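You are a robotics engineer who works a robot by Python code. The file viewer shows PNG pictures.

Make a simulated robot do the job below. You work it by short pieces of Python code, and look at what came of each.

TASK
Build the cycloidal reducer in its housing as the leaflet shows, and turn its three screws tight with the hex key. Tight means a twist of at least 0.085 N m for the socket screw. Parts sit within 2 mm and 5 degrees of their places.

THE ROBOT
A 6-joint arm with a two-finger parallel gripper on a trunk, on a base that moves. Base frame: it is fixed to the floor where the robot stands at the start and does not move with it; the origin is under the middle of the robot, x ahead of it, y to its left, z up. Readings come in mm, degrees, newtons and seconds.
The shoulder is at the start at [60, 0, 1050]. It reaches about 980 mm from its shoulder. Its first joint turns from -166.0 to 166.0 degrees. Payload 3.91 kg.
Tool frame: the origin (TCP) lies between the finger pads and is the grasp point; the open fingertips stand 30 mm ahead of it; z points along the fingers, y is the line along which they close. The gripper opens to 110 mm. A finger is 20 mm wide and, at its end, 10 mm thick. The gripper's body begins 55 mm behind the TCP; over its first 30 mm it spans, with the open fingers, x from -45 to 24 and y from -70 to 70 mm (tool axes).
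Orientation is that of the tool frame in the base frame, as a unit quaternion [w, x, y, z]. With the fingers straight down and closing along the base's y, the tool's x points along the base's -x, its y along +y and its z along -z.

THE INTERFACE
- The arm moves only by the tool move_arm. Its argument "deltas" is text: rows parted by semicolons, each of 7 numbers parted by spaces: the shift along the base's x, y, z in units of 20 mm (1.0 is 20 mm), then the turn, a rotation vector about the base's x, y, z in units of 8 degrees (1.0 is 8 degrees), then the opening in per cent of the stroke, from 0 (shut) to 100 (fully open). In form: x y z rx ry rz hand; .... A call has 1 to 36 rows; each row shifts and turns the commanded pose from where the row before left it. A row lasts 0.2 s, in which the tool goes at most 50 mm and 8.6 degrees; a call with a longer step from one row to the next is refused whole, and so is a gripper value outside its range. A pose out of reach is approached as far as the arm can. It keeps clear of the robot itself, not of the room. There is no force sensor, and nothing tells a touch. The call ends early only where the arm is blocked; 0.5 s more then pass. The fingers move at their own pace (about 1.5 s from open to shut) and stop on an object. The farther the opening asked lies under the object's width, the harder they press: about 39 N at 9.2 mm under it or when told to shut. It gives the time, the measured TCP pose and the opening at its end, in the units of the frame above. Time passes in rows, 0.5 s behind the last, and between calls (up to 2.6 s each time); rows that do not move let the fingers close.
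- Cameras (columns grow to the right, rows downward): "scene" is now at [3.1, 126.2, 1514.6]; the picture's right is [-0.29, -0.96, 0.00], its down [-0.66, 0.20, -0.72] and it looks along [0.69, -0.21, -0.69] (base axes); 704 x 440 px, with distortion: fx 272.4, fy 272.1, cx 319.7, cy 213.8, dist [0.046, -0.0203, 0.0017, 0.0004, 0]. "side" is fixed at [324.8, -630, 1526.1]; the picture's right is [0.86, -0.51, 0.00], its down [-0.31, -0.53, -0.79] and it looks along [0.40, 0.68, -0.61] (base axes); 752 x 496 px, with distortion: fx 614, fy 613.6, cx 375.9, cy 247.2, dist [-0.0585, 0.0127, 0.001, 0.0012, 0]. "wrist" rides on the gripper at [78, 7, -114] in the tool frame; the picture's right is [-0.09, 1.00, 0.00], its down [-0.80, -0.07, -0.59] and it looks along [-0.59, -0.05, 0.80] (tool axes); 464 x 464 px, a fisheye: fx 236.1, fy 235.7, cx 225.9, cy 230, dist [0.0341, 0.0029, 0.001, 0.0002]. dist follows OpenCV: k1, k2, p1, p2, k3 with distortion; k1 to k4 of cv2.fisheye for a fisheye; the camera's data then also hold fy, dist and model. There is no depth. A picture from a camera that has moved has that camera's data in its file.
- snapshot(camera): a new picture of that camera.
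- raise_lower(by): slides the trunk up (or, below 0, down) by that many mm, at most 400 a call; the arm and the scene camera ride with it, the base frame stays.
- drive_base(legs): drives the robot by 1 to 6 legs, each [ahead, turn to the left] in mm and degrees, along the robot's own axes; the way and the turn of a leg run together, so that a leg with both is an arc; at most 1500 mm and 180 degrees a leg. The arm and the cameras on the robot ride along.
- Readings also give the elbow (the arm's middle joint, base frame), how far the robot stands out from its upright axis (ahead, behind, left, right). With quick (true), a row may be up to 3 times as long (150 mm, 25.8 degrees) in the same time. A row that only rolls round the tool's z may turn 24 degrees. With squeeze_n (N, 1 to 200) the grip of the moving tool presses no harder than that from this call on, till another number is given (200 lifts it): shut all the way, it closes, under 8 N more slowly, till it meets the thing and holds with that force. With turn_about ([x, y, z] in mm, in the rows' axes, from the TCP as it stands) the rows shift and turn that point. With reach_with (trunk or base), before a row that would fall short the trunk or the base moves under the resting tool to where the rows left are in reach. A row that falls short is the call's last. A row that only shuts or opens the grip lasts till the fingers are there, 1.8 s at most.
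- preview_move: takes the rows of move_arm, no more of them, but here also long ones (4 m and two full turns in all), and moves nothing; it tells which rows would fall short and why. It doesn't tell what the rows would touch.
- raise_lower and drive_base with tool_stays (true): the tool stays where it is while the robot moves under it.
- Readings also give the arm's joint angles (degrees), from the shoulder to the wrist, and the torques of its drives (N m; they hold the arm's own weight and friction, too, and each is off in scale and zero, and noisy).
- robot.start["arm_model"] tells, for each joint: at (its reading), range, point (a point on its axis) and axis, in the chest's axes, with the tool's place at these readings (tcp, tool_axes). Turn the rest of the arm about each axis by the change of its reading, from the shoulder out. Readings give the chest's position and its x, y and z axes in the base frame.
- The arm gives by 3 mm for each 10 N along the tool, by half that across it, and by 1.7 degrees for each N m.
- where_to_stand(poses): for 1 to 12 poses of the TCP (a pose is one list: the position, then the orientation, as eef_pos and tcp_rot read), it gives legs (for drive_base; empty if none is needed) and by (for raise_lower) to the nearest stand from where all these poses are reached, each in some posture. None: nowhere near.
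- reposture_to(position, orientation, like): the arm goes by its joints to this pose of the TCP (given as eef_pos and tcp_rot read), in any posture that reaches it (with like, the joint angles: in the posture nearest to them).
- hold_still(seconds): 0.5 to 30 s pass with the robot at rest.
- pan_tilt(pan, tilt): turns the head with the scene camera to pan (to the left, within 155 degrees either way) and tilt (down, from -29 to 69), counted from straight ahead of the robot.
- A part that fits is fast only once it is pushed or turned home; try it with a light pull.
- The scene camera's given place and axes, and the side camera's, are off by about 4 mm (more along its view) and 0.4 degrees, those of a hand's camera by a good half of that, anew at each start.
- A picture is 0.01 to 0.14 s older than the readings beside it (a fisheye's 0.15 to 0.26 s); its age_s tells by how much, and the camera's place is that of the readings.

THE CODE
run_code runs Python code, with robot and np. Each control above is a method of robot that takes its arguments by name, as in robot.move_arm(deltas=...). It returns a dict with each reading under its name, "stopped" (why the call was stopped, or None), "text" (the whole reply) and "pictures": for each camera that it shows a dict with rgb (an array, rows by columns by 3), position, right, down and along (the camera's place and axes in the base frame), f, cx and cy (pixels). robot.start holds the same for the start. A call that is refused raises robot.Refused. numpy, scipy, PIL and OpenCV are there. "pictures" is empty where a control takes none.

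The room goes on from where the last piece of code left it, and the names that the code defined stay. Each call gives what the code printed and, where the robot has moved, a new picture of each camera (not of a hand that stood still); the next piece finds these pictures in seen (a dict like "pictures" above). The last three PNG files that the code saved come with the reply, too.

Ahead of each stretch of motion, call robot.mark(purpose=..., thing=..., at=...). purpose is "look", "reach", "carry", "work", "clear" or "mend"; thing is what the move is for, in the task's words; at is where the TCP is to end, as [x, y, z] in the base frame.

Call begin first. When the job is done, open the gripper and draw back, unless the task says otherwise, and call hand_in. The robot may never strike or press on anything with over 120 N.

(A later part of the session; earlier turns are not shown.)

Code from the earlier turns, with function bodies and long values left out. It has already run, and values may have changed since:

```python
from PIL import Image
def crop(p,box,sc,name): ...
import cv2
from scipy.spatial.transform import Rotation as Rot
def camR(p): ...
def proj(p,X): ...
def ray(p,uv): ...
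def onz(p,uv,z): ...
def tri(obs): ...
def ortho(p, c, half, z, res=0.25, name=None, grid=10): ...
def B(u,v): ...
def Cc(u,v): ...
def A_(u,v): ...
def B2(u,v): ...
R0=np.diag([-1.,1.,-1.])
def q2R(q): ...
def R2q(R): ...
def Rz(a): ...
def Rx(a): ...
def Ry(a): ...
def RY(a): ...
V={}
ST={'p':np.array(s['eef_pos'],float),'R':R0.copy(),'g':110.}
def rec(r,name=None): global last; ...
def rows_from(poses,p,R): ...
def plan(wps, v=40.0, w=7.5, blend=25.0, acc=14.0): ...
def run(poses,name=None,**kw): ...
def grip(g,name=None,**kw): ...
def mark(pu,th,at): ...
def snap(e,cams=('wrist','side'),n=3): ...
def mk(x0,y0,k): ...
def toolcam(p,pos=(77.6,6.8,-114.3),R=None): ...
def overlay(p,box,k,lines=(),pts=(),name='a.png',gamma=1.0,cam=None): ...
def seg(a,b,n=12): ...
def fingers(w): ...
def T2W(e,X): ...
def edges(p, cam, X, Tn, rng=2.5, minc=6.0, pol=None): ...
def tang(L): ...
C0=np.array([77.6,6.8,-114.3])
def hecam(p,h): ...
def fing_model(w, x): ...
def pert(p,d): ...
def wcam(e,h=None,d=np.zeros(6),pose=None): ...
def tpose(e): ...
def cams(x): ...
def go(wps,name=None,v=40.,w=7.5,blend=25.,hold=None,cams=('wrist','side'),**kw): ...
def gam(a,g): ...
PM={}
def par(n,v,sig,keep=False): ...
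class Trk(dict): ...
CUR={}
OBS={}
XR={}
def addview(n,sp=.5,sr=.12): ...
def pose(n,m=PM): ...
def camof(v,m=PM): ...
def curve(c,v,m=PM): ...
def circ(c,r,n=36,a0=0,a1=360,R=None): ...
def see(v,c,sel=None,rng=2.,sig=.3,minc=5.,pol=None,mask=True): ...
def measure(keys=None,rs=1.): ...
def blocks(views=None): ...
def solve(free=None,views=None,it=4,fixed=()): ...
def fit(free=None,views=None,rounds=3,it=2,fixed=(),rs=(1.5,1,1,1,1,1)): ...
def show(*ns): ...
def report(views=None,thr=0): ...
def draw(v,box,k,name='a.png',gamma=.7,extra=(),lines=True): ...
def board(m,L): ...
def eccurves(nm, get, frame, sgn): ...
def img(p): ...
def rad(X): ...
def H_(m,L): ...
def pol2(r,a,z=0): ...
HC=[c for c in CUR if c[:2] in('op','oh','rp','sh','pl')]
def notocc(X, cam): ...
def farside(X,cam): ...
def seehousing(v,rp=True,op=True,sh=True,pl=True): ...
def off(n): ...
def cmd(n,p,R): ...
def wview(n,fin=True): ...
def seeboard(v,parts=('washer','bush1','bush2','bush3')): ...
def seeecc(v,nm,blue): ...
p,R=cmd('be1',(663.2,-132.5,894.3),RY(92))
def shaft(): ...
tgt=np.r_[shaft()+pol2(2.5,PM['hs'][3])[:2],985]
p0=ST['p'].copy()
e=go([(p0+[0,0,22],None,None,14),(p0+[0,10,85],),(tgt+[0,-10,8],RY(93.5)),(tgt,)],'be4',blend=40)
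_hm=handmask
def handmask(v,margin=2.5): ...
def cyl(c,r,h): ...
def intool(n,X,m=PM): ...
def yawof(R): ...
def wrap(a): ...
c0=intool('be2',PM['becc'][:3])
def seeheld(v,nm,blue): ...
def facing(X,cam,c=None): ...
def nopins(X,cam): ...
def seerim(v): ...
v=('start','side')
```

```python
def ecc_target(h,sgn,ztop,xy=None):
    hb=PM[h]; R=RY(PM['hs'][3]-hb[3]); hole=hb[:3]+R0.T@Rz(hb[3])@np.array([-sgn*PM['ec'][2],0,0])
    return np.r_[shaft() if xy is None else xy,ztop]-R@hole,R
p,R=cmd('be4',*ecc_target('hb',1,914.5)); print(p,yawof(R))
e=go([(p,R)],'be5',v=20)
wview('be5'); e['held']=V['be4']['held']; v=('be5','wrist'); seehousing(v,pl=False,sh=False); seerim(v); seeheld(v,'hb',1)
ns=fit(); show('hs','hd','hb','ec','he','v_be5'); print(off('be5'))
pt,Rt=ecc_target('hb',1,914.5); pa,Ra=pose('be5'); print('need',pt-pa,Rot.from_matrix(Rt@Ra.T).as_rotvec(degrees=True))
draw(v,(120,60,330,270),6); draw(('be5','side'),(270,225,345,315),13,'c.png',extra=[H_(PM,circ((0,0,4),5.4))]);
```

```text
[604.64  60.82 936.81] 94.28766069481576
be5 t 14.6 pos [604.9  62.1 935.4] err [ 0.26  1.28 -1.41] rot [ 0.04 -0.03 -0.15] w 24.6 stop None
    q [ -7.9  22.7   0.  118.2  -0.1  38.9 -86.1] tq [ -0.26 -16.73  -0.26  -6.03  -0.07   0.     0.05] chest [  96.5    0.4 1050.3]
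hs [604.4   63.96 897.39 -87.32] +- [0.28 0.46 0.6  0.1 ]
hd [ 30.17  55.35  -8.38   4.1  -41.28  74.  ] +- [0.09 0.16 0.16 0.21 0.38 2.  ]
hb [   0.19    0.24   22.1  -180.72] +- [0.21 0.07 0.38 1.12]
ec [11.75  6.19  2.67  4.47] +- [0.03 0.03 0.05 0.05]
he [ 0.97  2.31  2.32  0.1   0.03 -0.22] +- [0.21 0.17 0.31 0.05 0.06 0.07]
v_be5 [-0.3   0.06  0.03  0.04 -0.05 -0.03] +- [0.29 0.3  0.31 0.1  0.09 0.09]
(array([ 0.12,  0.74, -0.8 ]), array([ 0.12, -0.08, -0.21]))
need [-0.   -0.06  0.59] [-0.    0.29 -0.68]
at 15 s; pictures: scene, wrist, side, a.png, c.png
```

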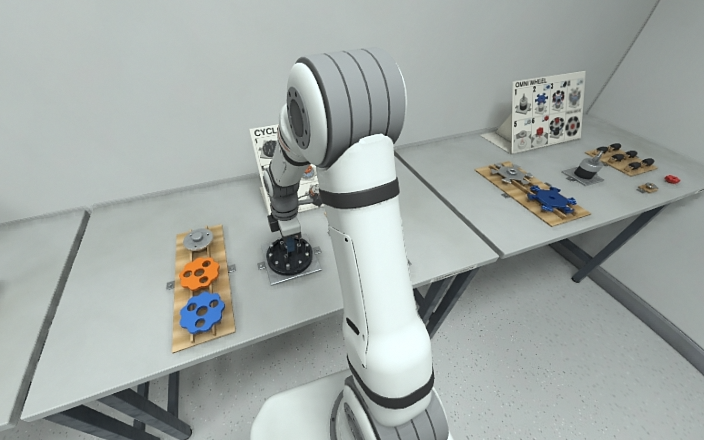

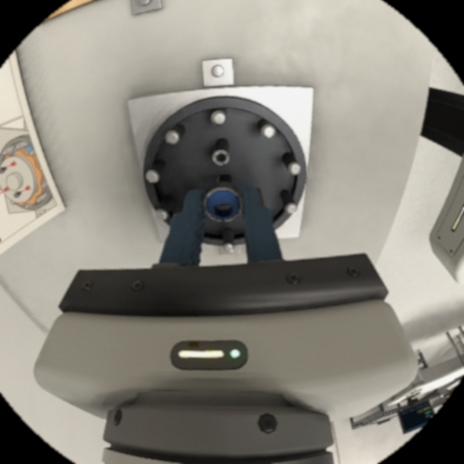

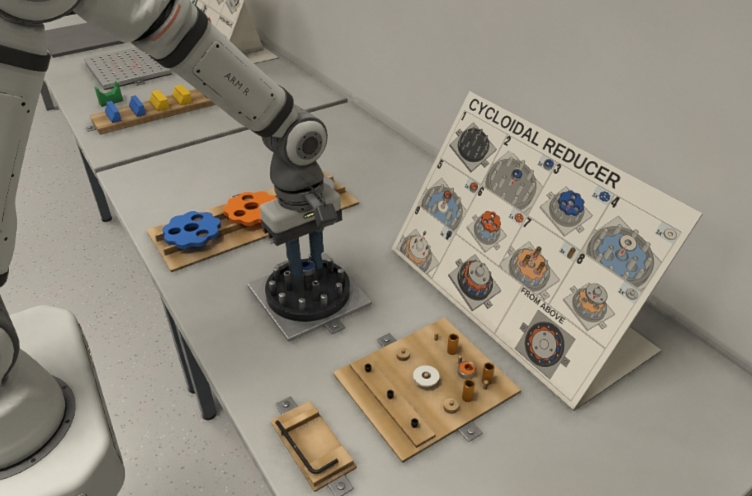

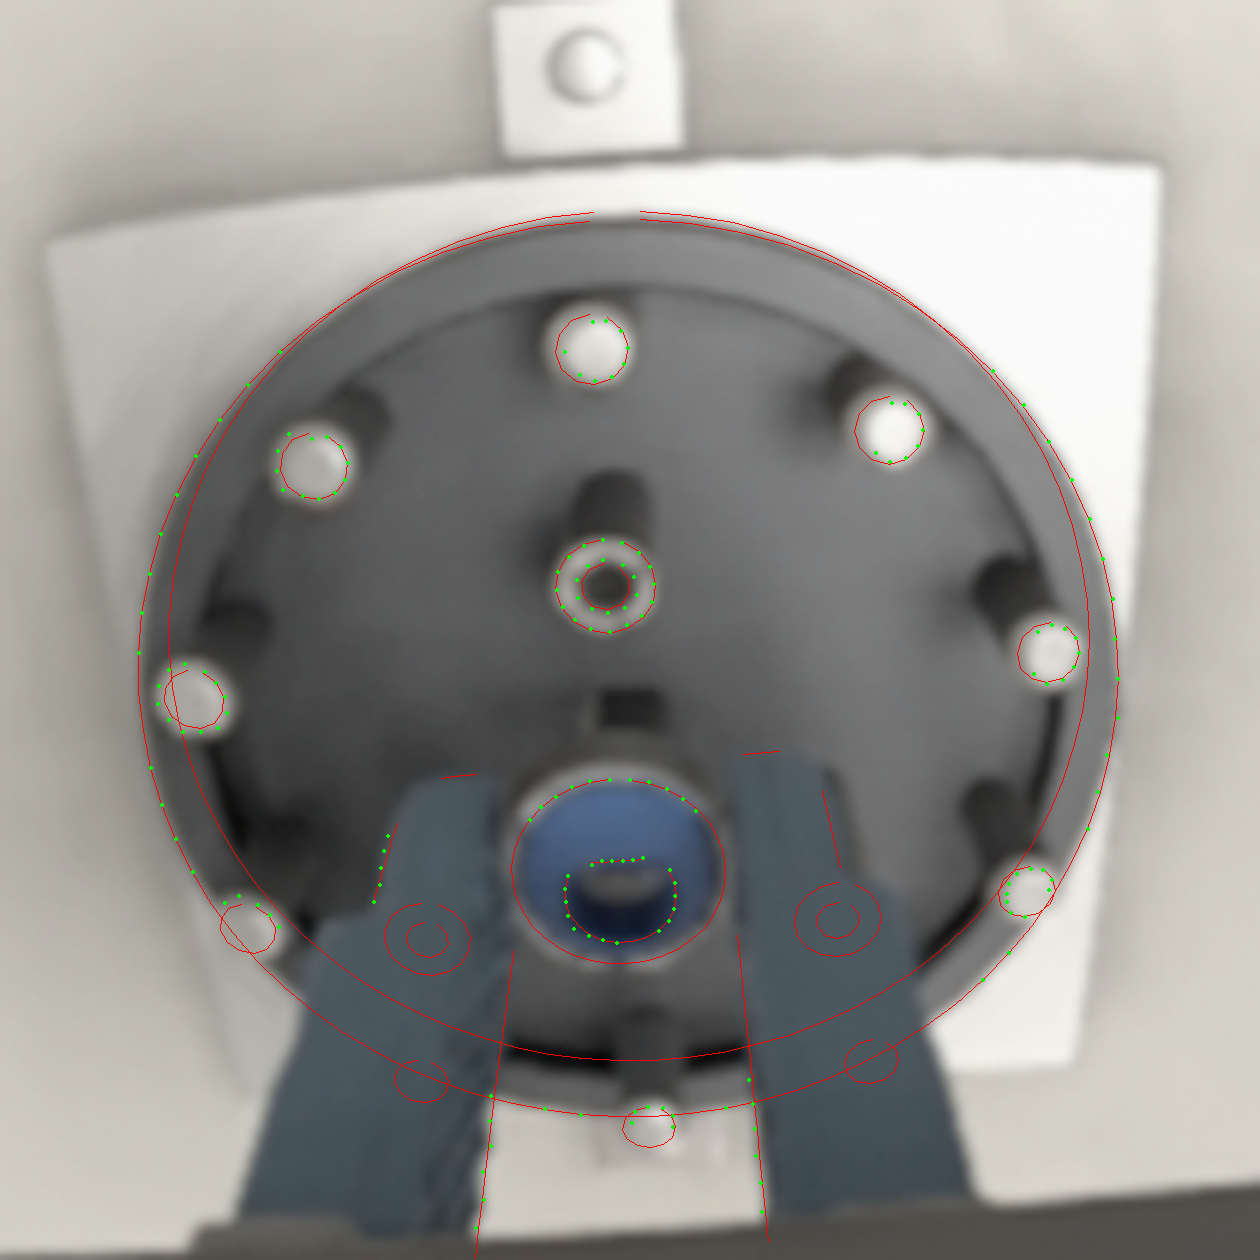

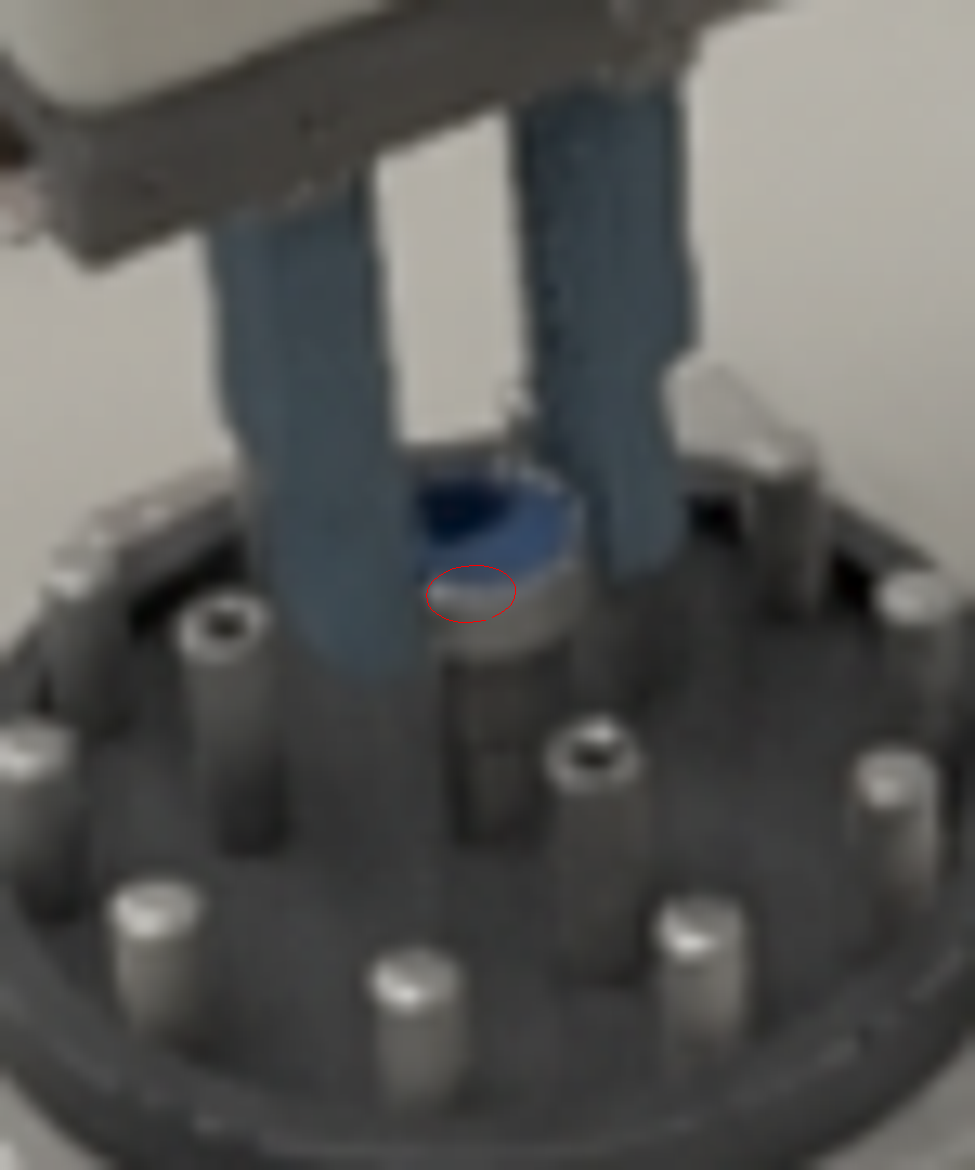

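```python
p,R=cmd('be5',*ecc_target('hb',1,905))
e=go([(p,R)],'be6',v=4)
wview('be6',False); e['held']=V['be4']['held']; v=('be6','wrist'); seehousing(v,pl=False,sh=False); seerim(v)
fit(free=['v_be6'],views=['be6']); print(off('be6'))
pt,Rt=ecc_target('hb',1,905); pa,Ra=pose('be6'); print('need',pt-pa,Rot.from_matrix(Rt@Ra.T).as_rotvec(degrees=True))
draw(v,(175,155,275,255),11,lines=False,extra=[curve(c,v) for c in ('hb_o','sh')]);
```

```text
be6 t 15.7 pos [604.   61.5 927.7] err [-0.63  0.74 -0.2 ] rot [0.11 0.08 0.04] w 24.6 stop None
    q [ -7.8  23.7   0.  118.3   0.1  38.2 -86. ] tq [  0.23 -16.68  -0.33  -5.95   0.    -0.05   0.04] chest [  96.5    0.3 1050.3]
(array([-0.34,  0.3 , -0.79]), array([ 0.25, -0.08, -0.04]))
need [ 0.45  0.44 -0.02] [-0.13 -0.   -0.17]
at 16 s; pictures: scene, wrist, side, a.png
```

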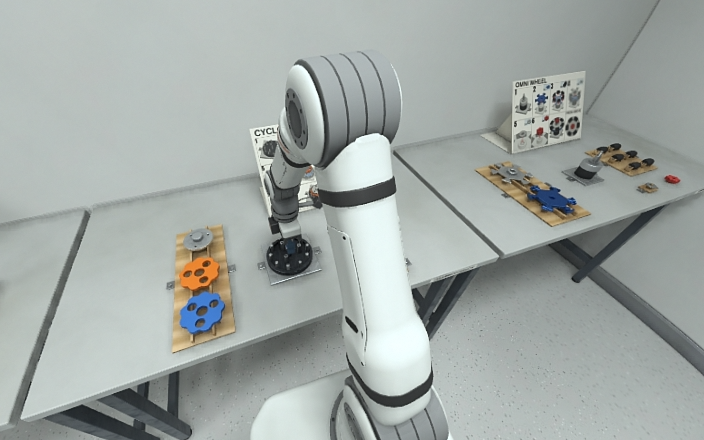

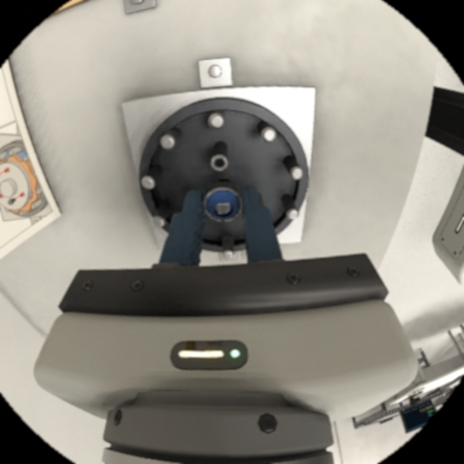

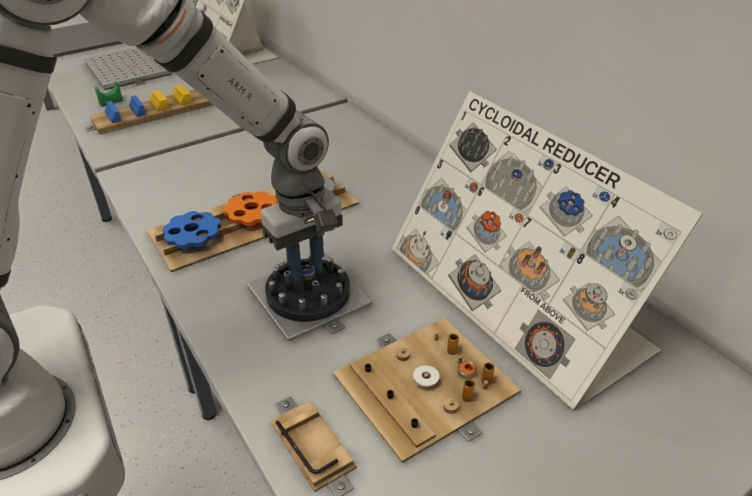

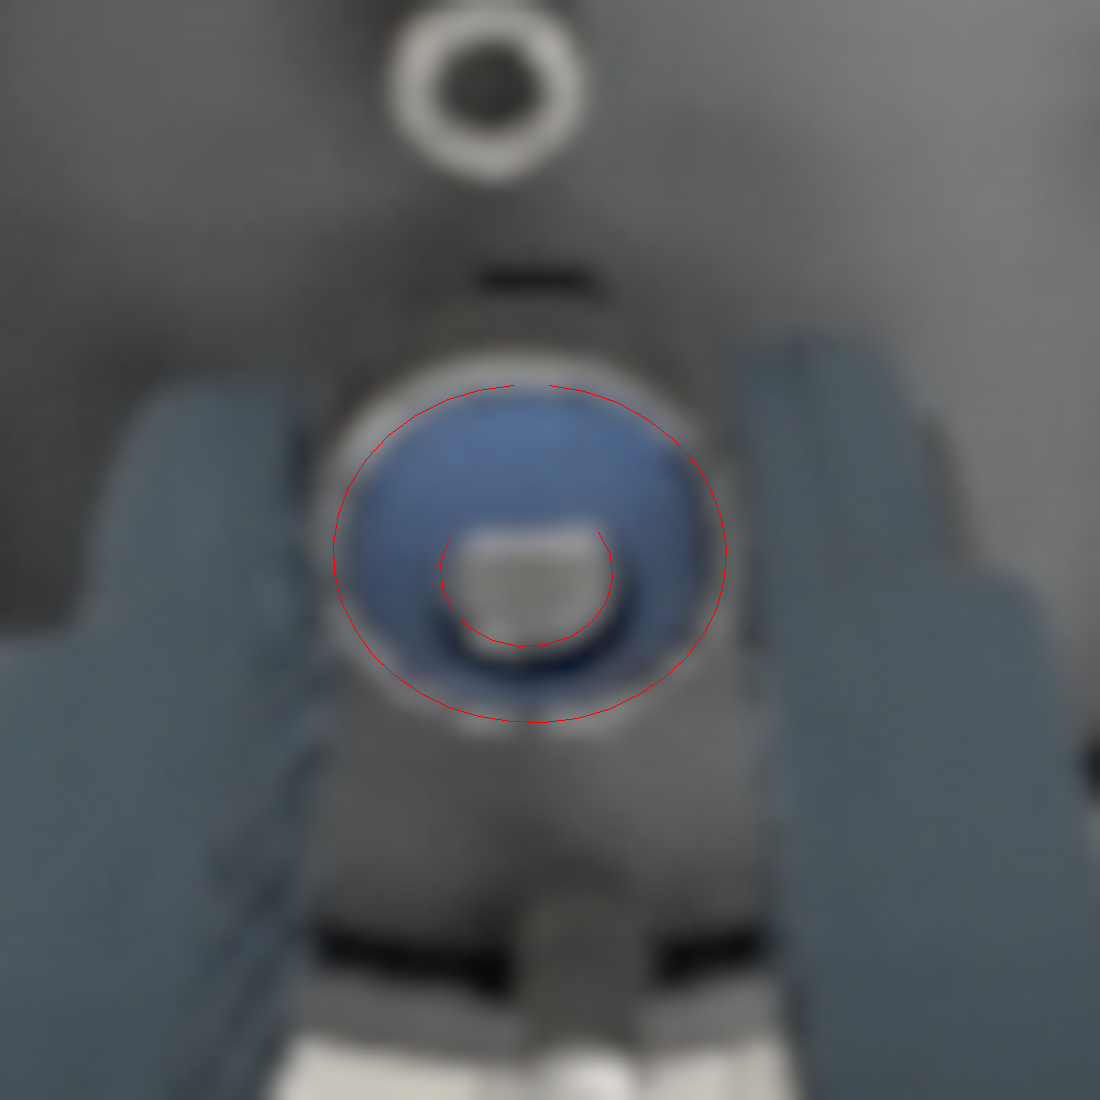

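```python
p,R=cmd('be6',*ecc_target('hb',1,873))
e=go([(p+[0,0,5],R,None,9),(p,R,None,3)],'be7',v=9)
wview('be7',False); e['held']=V['be4']['held']; v=('be7','wrist'); seehousing(v,pl=False,sh=True); seerim(v)
for c in ('sh','shf'): OBS[(v,c)]['mask']=False
fit(free=['v_be7'],views=['be7']); print(off('be7'))
pt,Rt=ecc_target('hb',1,873); pa,Ra=pose('be7'); print('need',pt-pa,Rot.from_matrix(Rt@Ra.T).as_rotvec(degrees=True))
draw(v,(120,80,330,270),6,extra=[curve(c,v) for c in ('hb_o','sh')]); draw(('be7','side'),(270,235,345,325),13,'c.png',extra=[H_(PM,circ((2.6,0,z),12.7)) for z in (-32,-22.5)]);
```

```text
be7 t 17.2 pos [605.8  59.8 896.1] err [ 0.71 -1.4   0.22] rot [0.08 0.08 0.2 ] w 24.6 stop None
    q [ -7.8  27.2   0.  119.   -0.2  33.9 -85.7] tq [ -1.53 -16.44  -0.18  -5.81   0.44  -0.54   0.01] chest [  96.2   -0.  1050.4]
(array([-0.19, -0.19,  0.53]), array([ 0.25, -0.03,  0.06]))
need [-0.15  0.48 -1.32] [-0.   -0.05 -0.1 ]
at 17 s; pictures: scene, wrist, side, a.png, c.png
```

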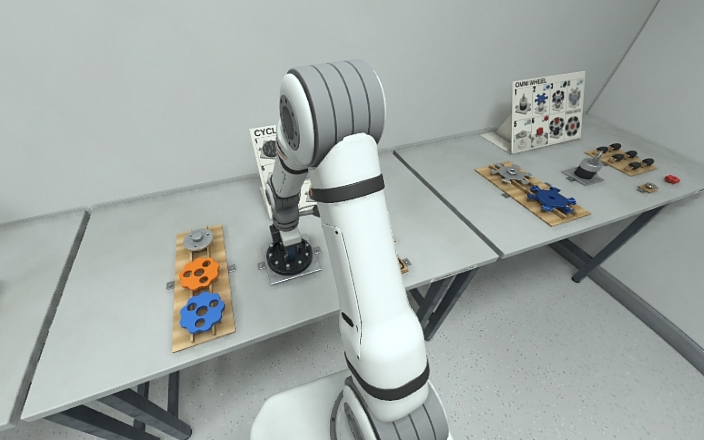

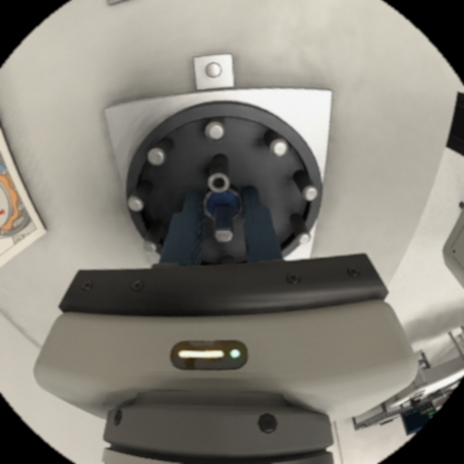

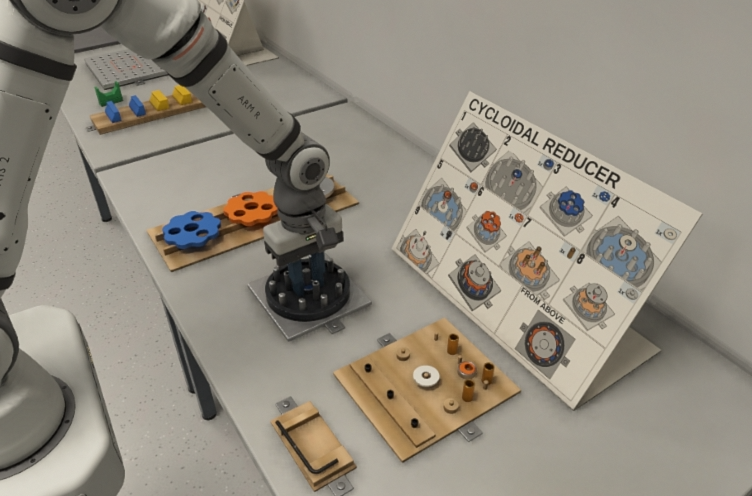

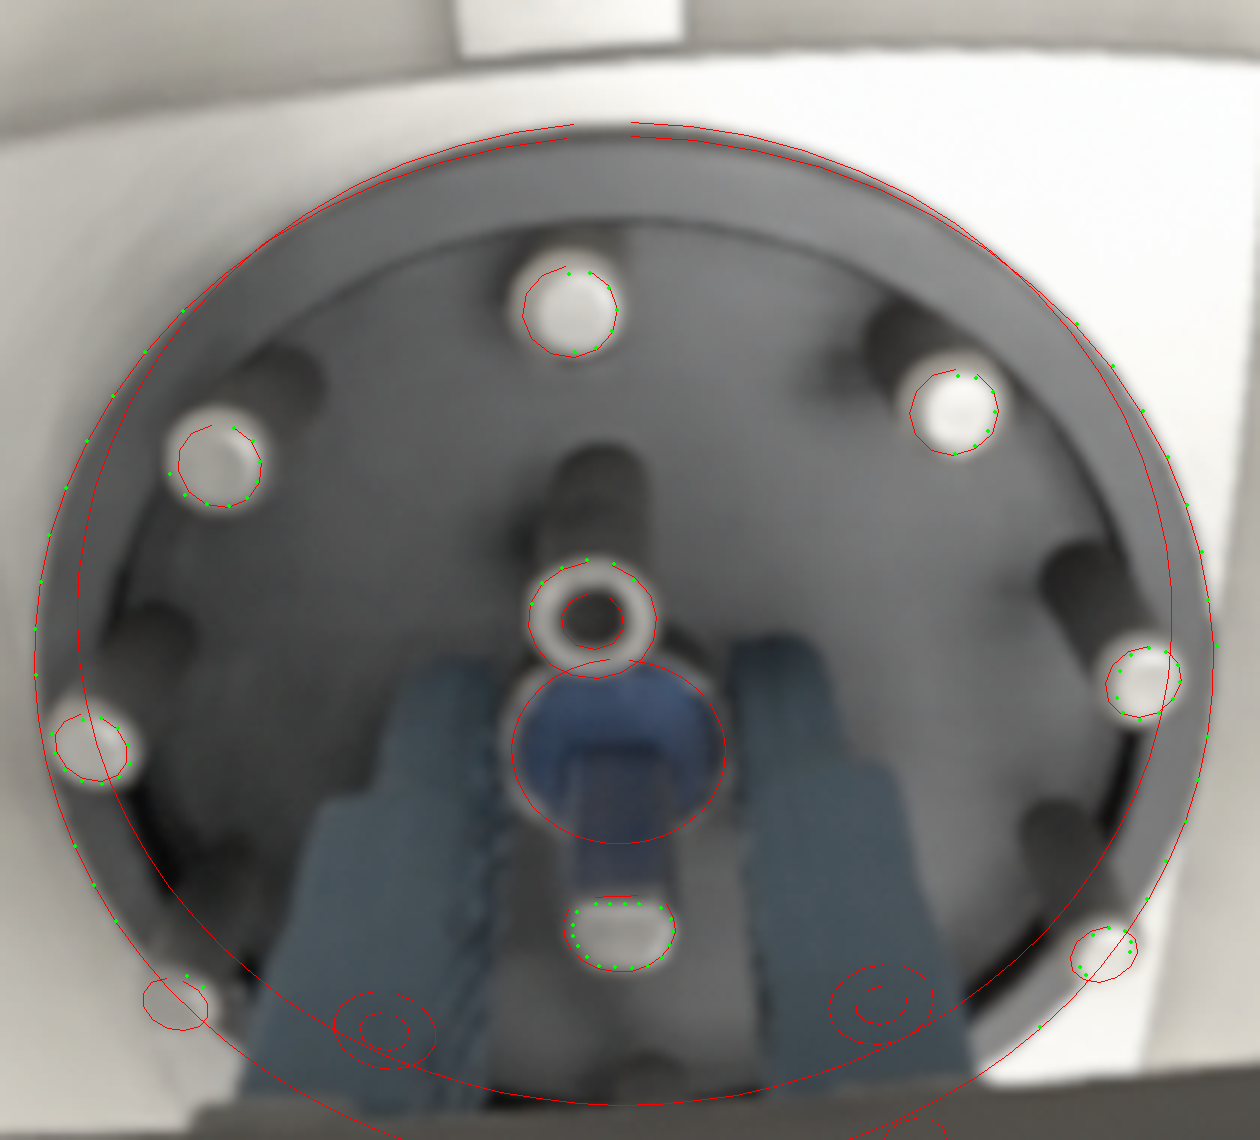

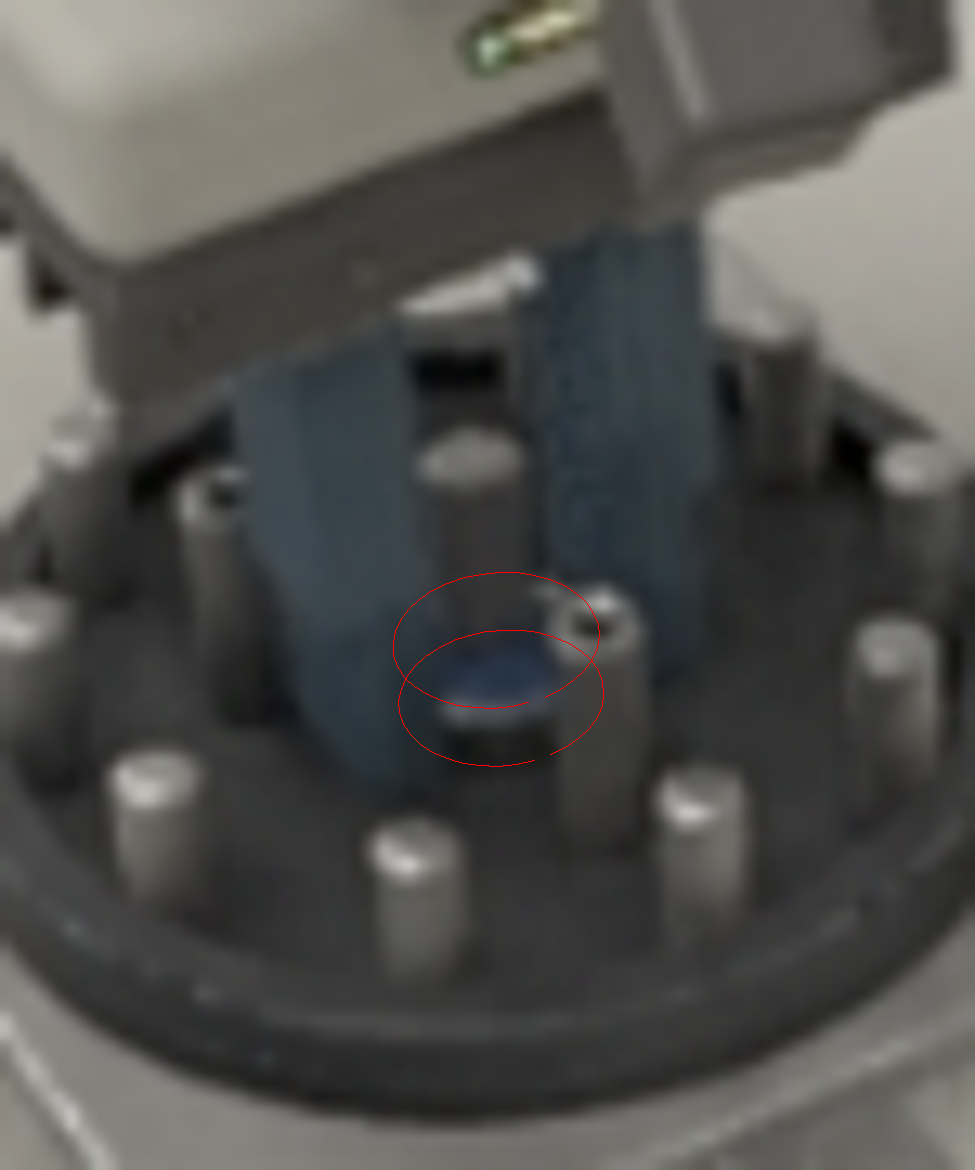

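```python
par('cy',[55.2,2.55,5.3],[.5,.3,1]); par('dh',[13,10.6,30],[1,1,.2])
def cyc(m,ph,n=108):
    R,e,r=m['cy']; t=np.linspace(0,2*np.pi,n,endpoint=False)
    P_=np.stack([R*np.cos(t)-e*np.cos(10*t),R*np.sin(t)-e*np.sin(10*t)],1); T=np.stack([-R*np.sin(t)+10*e*np.sin(10*t),R*np.cos(t)-10*e*np.cos(10*t)],1); T/=np.linalg.norm(T,axis=1)[:,None]
    Q=P_+r*np.stack([-T[:,1],T[:,0]],1); return np.c_[Q,0*t]@Rz(ph).T
def disccurves(nm,get,frame,ph):
    def wr_(f):
        if frame=='w': return lambda m:(lambda c,R:f(m)@R.T+c)(*get(m))
        return lambda m,e:(lambda c,R:f(m)@R.T+c)(*get(m))
    CUR[nm+'_p']=(wr_(lambda m:cyc(m,ph)),frame); CUR[nm+'_c']=(wr_(lambda m:circ((0,0,0),m['dh'][0],28)),frame)
    for i in range(3): CUR[nm+'_%d'%i]=(wr_(lambda m,i=i:circ(pol2(m['dh'][2],120*i),m['dh'][1],24)),frame)
par('bd',[489,304,879,172],[5,5,5,20]); par('od',[607,312,879,200],[5,5,5,20])
disccurves('bd',lambda m:(m['bd'][:3],Rz(m['bd'][3])),'w',0); disccurves('od',lambda m:(m['od'][:3],Rz(m['od'][3])),'w',20)
v=('in1b','side'); cm=camof(v)
im=Image.fromarray(ortho(cm,(610,312),190,879,0.3)); im.save('a.png')
ex=[curve(c,v) for c in CUR if c[:3] in('bd_','od_')]
draw(v,(150,160,360,270),6.5,'b.png',extra=ex,lines=False);
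```

```text
at 17 s; pictures: a.png, b.png
```

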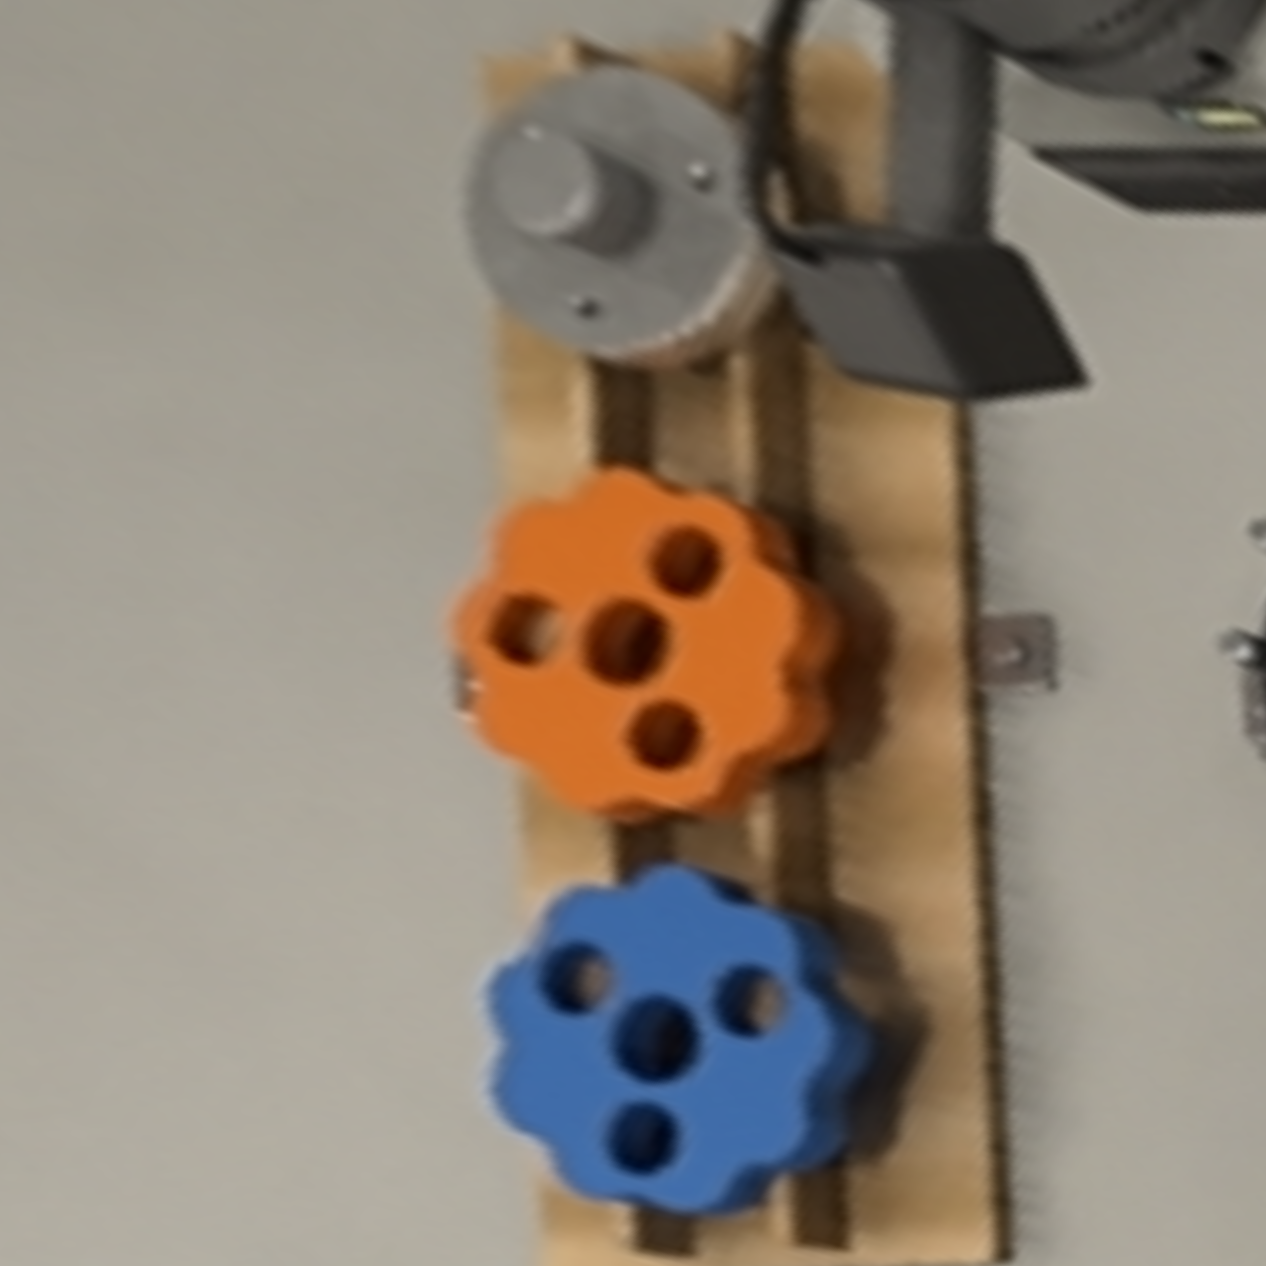

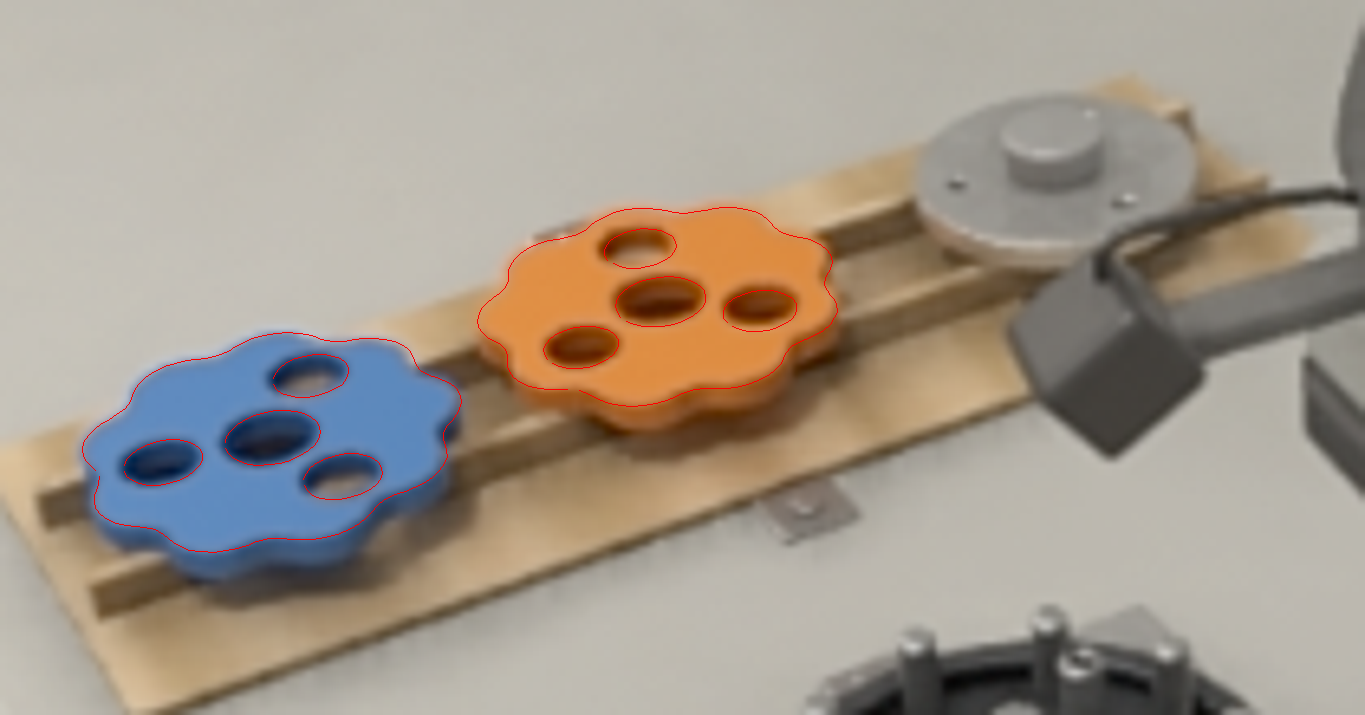

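```python
mark('clear','blue eccentric',ST['p']+[0,0,50])
p0=ST['p'].copy()
ps=[(p0,ST['R'],32.)]; 
run(ps+plan([(p0+[0,0,50],None,32)],v=25)[:0],None)
mark('reach','blue disc',(489,304,903))
e=go([(p0+[0,0,48],None,32,25),(p0+[-15,40,85],RY(78),110),((489,304,965),RY(-8))],'bd1',blend=25)
def seedisc(v,nm,blue,mask=True,prof=True):
    pl=(-.7,0,.7) if blue else (.7,0,-.7)
    def far(X,cam):
        t=tang(X); n=np.cross(t,[0,0,1.]); u=cam['position']-X; u/=np.linalg.norm(u,axis=1)[:,None]; return (n*u).sum(1)
    if prof: see(v,nm+'_p',pol=pl,sig=.4,sel=lambda X,cam:far(X,cam)<0,mask=mask)
    for s_ in ('_c','_0','_1','_2'): see(v,nm+s_,sig=.4,pol=(0,-.3,-.7) if blue else (-.8,-.2,0),sel=lambda X,cam:far(X,cam)<0.02,mask=mask)
wview('bd1'); v=('bd1','wrist'); seedisc(v,'bd',1); seedisc(v,'od',0)
for vv in [('in1b','side')]: seedisc(vv,'bd',1); seedisc(vv,'od',0)
XR['dz']=lambda m:np.array([(m['bd'][2]-m['od'][2])/.1])
fit(free=['bd','od','cy','dh','v_bd1'],views=['bd1','in1b'],rounds=4,rs=(2,1.5,1,1)); show('bd','od','cy','dh','v_bd1'); print(off('bd1'))
draw(v,(110,70,350,280),5.5); draw(('bd1','side'),(240,240,380,345),9,'c.png',lines=False);
```

```text
None t 17.8 pos [605.8  60.7 895.9] err [ 0.71 -0.5   0.02] rot [ 0.08  0.08 -0.04] w 31.7 stop None
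    q [ -7.9  27.3   0.  119.   -0.3  33.8 -85.2] tq [ -1.51 -16.38  -0.25  -5.64   0.42  -0.24  -0.06] chest [  96.5   -0.  1050.3]
bd1 t 21.7 pos [489.  303.8 963.5] err [ 0.  -0.2 -1.5] rot [-0.13 -0.22 -0.02] w 110.2 stop None
    q [-42.6  19.6   0.  117.3  -0.4  43.   50.9] tq [  0.12 -15.78  -0.29  -6.06   0.13  -0.07  -0.01] chest [  96.5    0.3 1050.3]
bd [488.12 304.8  879.66 172.64] +- [0.14 0.47 0.35 0.15]
od [606.66 313.28 879.71 202.92] +- [0.2  0.51 0.36 0.32]
cy [55.16  2.77  5.9 ] +- [0.41 0.07 0.39]
dh [13.3  11.02 29.94] +- [0.1  0.08 0.08]
v_bd1 [-0.84  0.81  1.55  0.14 -0.13  0.1 ] +- [0.23 0.46 0.34 0.11 0.1  0.1 ]
(array([-1.07, -0.69,  0.4 ]), array([-0.07, -0.32,  0.07]))
at 22 s; pictures: scene, wrist, side, a.png, c.png
```

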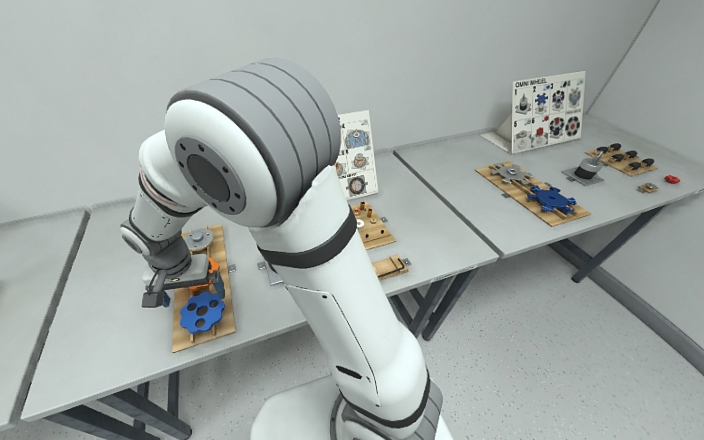

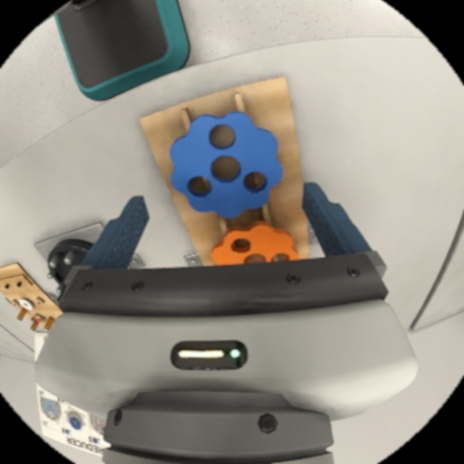

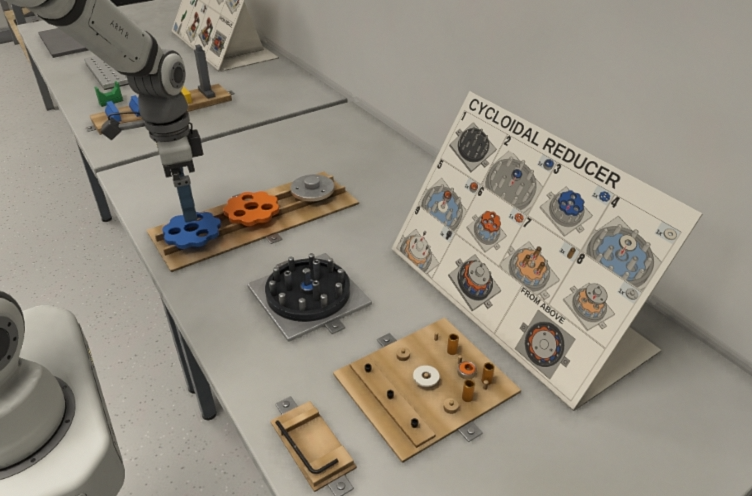

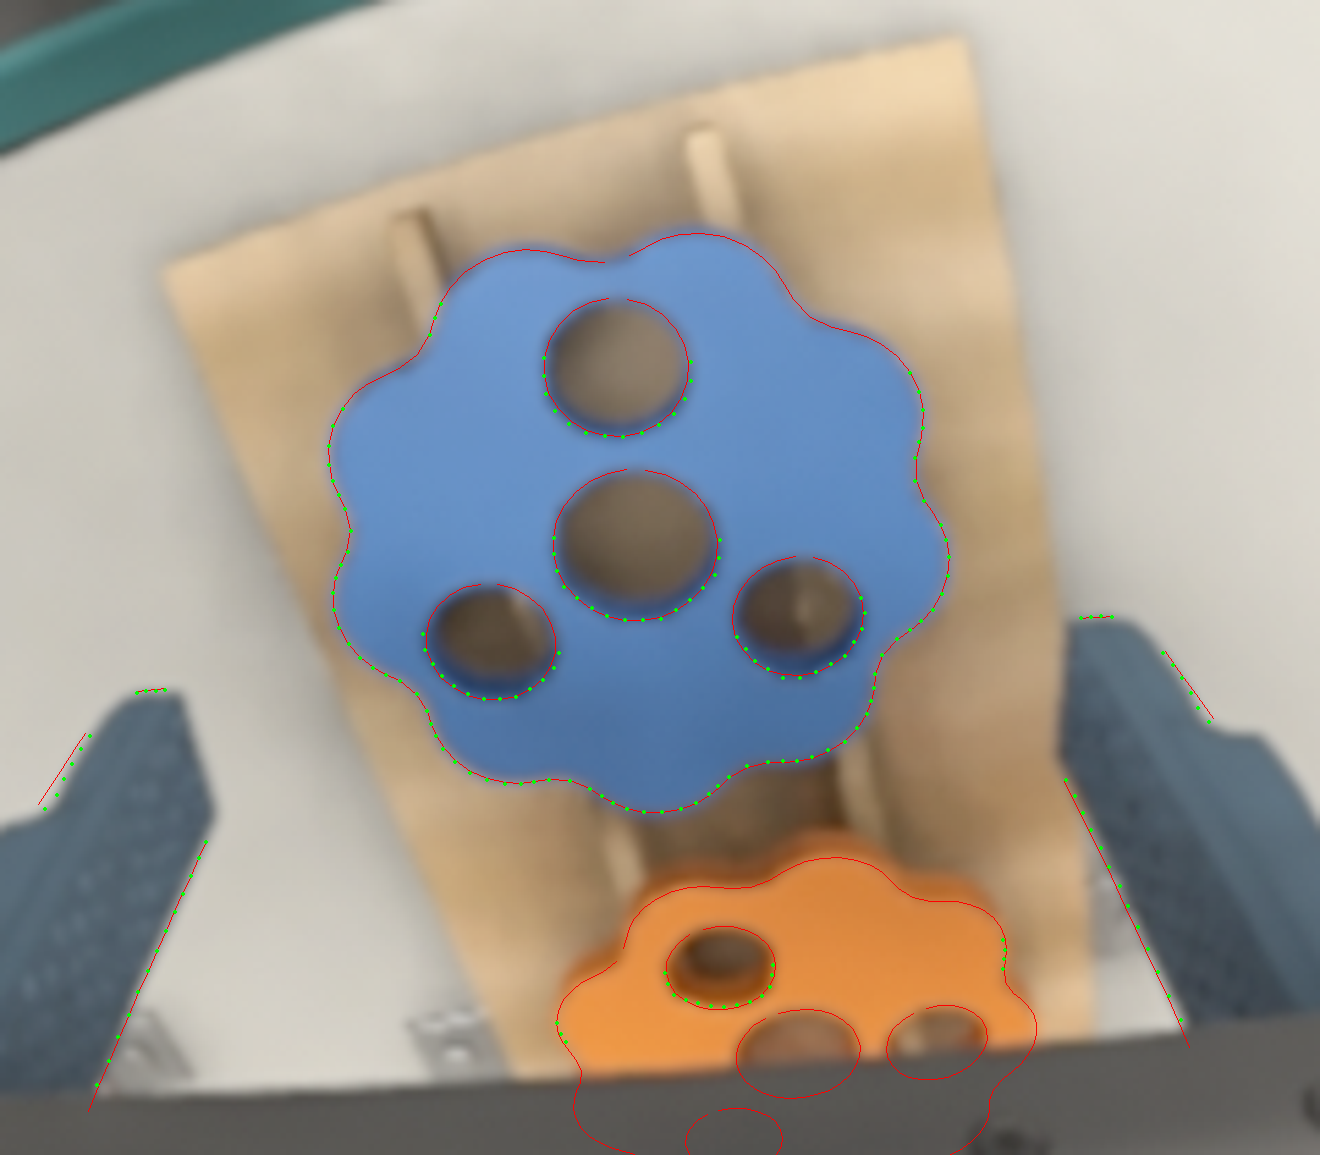

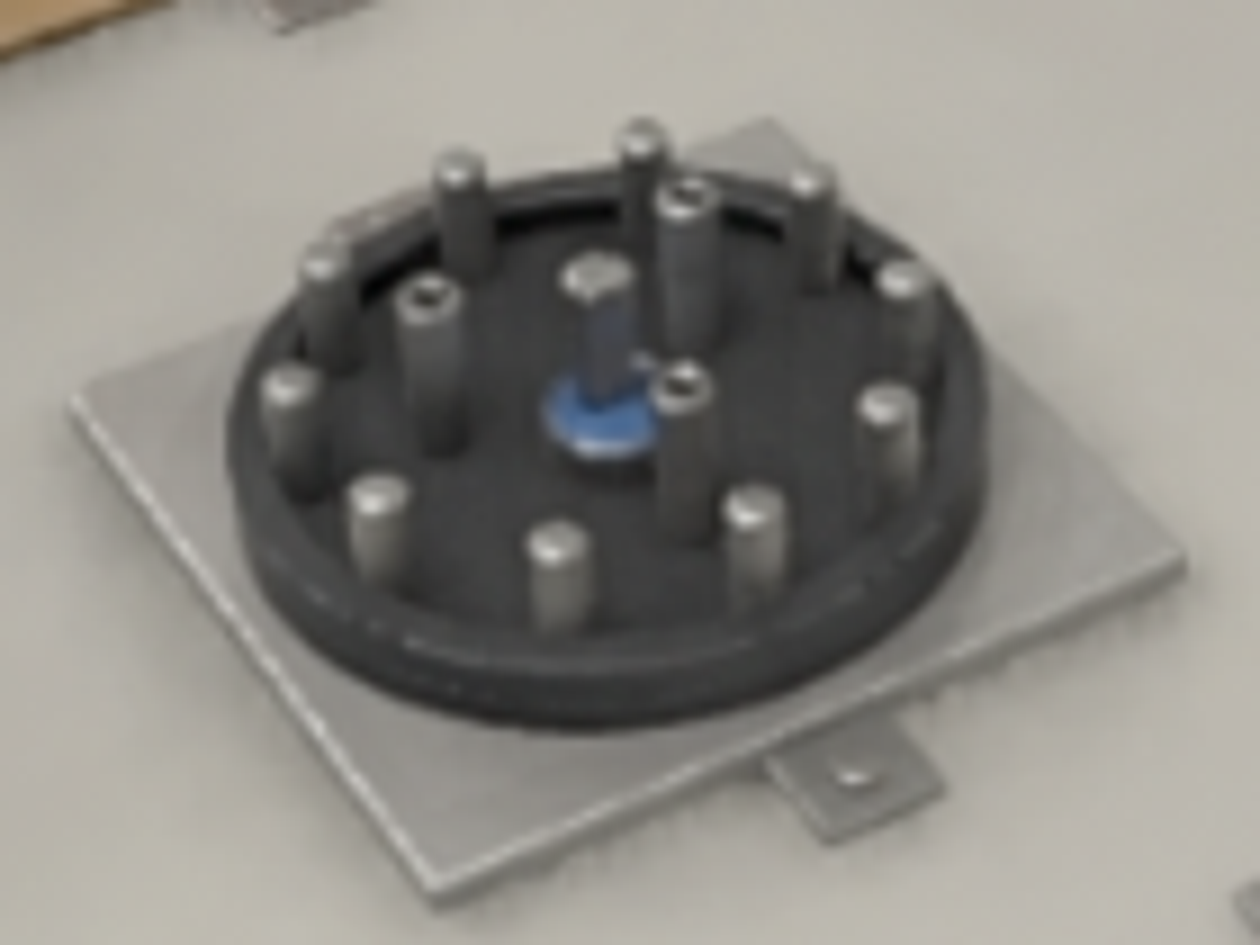

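```python
import time
t0=time.time()
par('bs',[2.6,0,-23.2],[.3,.3,3]); 
CUR['bs_o']=(lambda m:H_(m,circ(m['bs'],m['ec'][0],36)),'w')
see(('bd1','side'),'bs_o',pol=(-.7,0,.7),sig=.5,sel=np.array([a<15 or a>200 for a in np.arange(0,360,10)]))
for n in ('be6','be7'): addview(n)
ns=fit(rounds=2,rs=(1,1)); show('bd','od','cy','dh','hs','hd','rim','bs','he','sd','board','washer','oecc',*[n for n in ns if n[:2]=='v_']); print(time.time()-t0)
for n in V:
    if 'v_'+n in PM: print(n,*off(n),'| vs eef',V[n]['p']-pose(n)[0],'| vs cam',V[n]['pics']['wrist']['position']-pose(n)[1]@C0-pose(n)[0])
v=('in1b','side'); draw(v,(155,200,235,262),16,extra=[(curve('bd_p',v)-[0,0,8],'yellow')]);
X=cyc(PM,0); i=X[:,1].argmax(); print(X[i])
```

```text
bd [488.9  304.26 878.37 172.51] +- [0.39 0.5  0.55 0.16]
od [607.43 312.37 878.39 202.68] +- [0.44 0.55 0.56 0.34]
cy [55.2   2.77  5.82] +- [0.41 0.07 0.39]
dh [13.35 11.09 29.93] +- [0.11 0.08 0.08]
hs [604.55  63.33 897.57 -87.3 ] +- [0.2  0.35 0.48 0.08]
hd [ 30.14  55.19  -8.17   4.27 -40.94  74.  ] +- [0.08 0.14 0.13 0.18 0.36 2.  ]
rim [ 68.27 -26.46  60.  ] +- [0.18 0.23 2.  ]
bs [  2.74   0.3  -24.1 ] +- [0.29 0.24 0.46]
he [ 1.04  2.44  2.24  0.12  0.03 -0.16] +- [0.19 0.14 0.28 0.05 0.06 0.06]
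sd [-3.44  2.37  1.69 -0.33  0.1  -0.02] +- [1.47 0.99 1.48 0.08 0.08 0.07]
board [ 666.11 -184.62  854.62    2.74] +- [0.27 0.25 0.41 0.07]
washer [ 666.11 -184.73  866.48] +- [0.26 0.24 0.42]
oecc [ 724.77 -200.34  863.16  -17.81] +- [0.32 0.27 0.49 1.65]
v_bd1 [-0.22  0.37  0.75  0.11 -0.11  0.02] +- [0.39 0.48 0.42 0.11 0.1  0.11]
v_be1 [ 0.43 -0.21 -0.04 -0.08 -0.08  0.02] +- [0.24 0.24 0.24 0.08 0.07 0.06]
v_be2 [-0.33 -0.17 -0.24 -0.1   0.01  0.02] +- [0.22 0.23 0.24 0.07 0.06 0.06]
v_be3 [-0.13 -0.29  0.08 -0.06  0.02  0.03] +- [0.23 0.23 0.24 0.07 0.06 0.06]
v_be4 [ 0.46 -0.25 -0.04 -0.   -0.01  0.07] +- [0.24 0.27 0.3  0.1  0.09 0.08]
v_be5 [-0.15 -0.36 -0.03  0.01 -0.05  0.01] +- [0.22 0.23 0.26 0.1  0.09 0.08]
v_be6 [ 0.23 -0.22 -0.4  -0.01 -0.1  -0.05] +- [0.21 0.23 0.25 0.1  0.09 0.08]
v_be7 [-0.3   0.59 -0.38  0.05 -0.02 -0.09] +- [0.2  0.23 0.25 0.11 0.08 0.08]
v_in1b [-0.19  0.23  0.18  0.12 -0.11  0.03] +- [0.27 0.28 0.23 0.07 0.08 0.05]
v_start [ 0.28  0.27  0.03  0.09 -0.09  0.05] +- [0.46 0.45 0.47 0.09 0.08 0.09]
14.709793090820312
start [ 0.37  0.04 -0.43] [ 0.07 -0.08  0.03] | vs eef [-0.37 -0.04  0.43] | vs cam [-0.01 -0.25 -0.38]
in1b [-1.48 -0.19  1.21] [-0.17 -0.14 -0.17] | vs eef [ 0.18 -0.31 -0.81] | vs cam [0.44 0.12 0.6 ]
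be1 [0.1  0.57 0.13] [-0.12 -0.12  0.06] | vs eef [0.1  0.43 0.27] | vs cam [-0.82 -0.16 -0.29]
be2 [0.38 0.62 0.16] [-0.13 -0.13  0.28] | vs eef [0.99 1.18 0.51] | vs cam [-0.37 -1.02 -0.17]
be3 [0.27 0.76 0.33] [-0.1 -0.1  0.3] | vs eef [0.81 1.35 0.24] | vs cam [-0.63 -0.9  -0.49]
be4 [ 0.32  0.24 -0.4 ] [ 0.06  0.21 -0.29] | vs eef [0.35 1.36 0.2 ] | vs cam [-1.34 -0.86 -0.12]
be5 [ 0.26  0.32 -0.87] [ 0.08 -0.08 -0.17] | vs eef [ 0.    0.96 -0.55] | vs cam [ 0.41 -0.22  0.61]
be6 [-0.11 -0.14 -0.84] [ 0.21 -0.04 -0.02] | vs eef [-0.52  0.88  0.64] | vs cam [ 0.33 -0.46  0.16]
be7 [ 0.01 -0.58  0.52] [ 0.2  -0.    0.09] | vs eef [ 0.7  -0.82 -0.3 ] | vs cam [ 0.05 -0.26  1.12]
bd1 [-0.45 -1.12 -0.4 ] [-0.1 -0.3 -0. ] | vs eef [ 0.45  0.92 -1.1 ] | vs cam [ 0.23 -1.41 -0.28]
[-5.64 51.56  0.  ]
at 22 s; pictures: a.png
```

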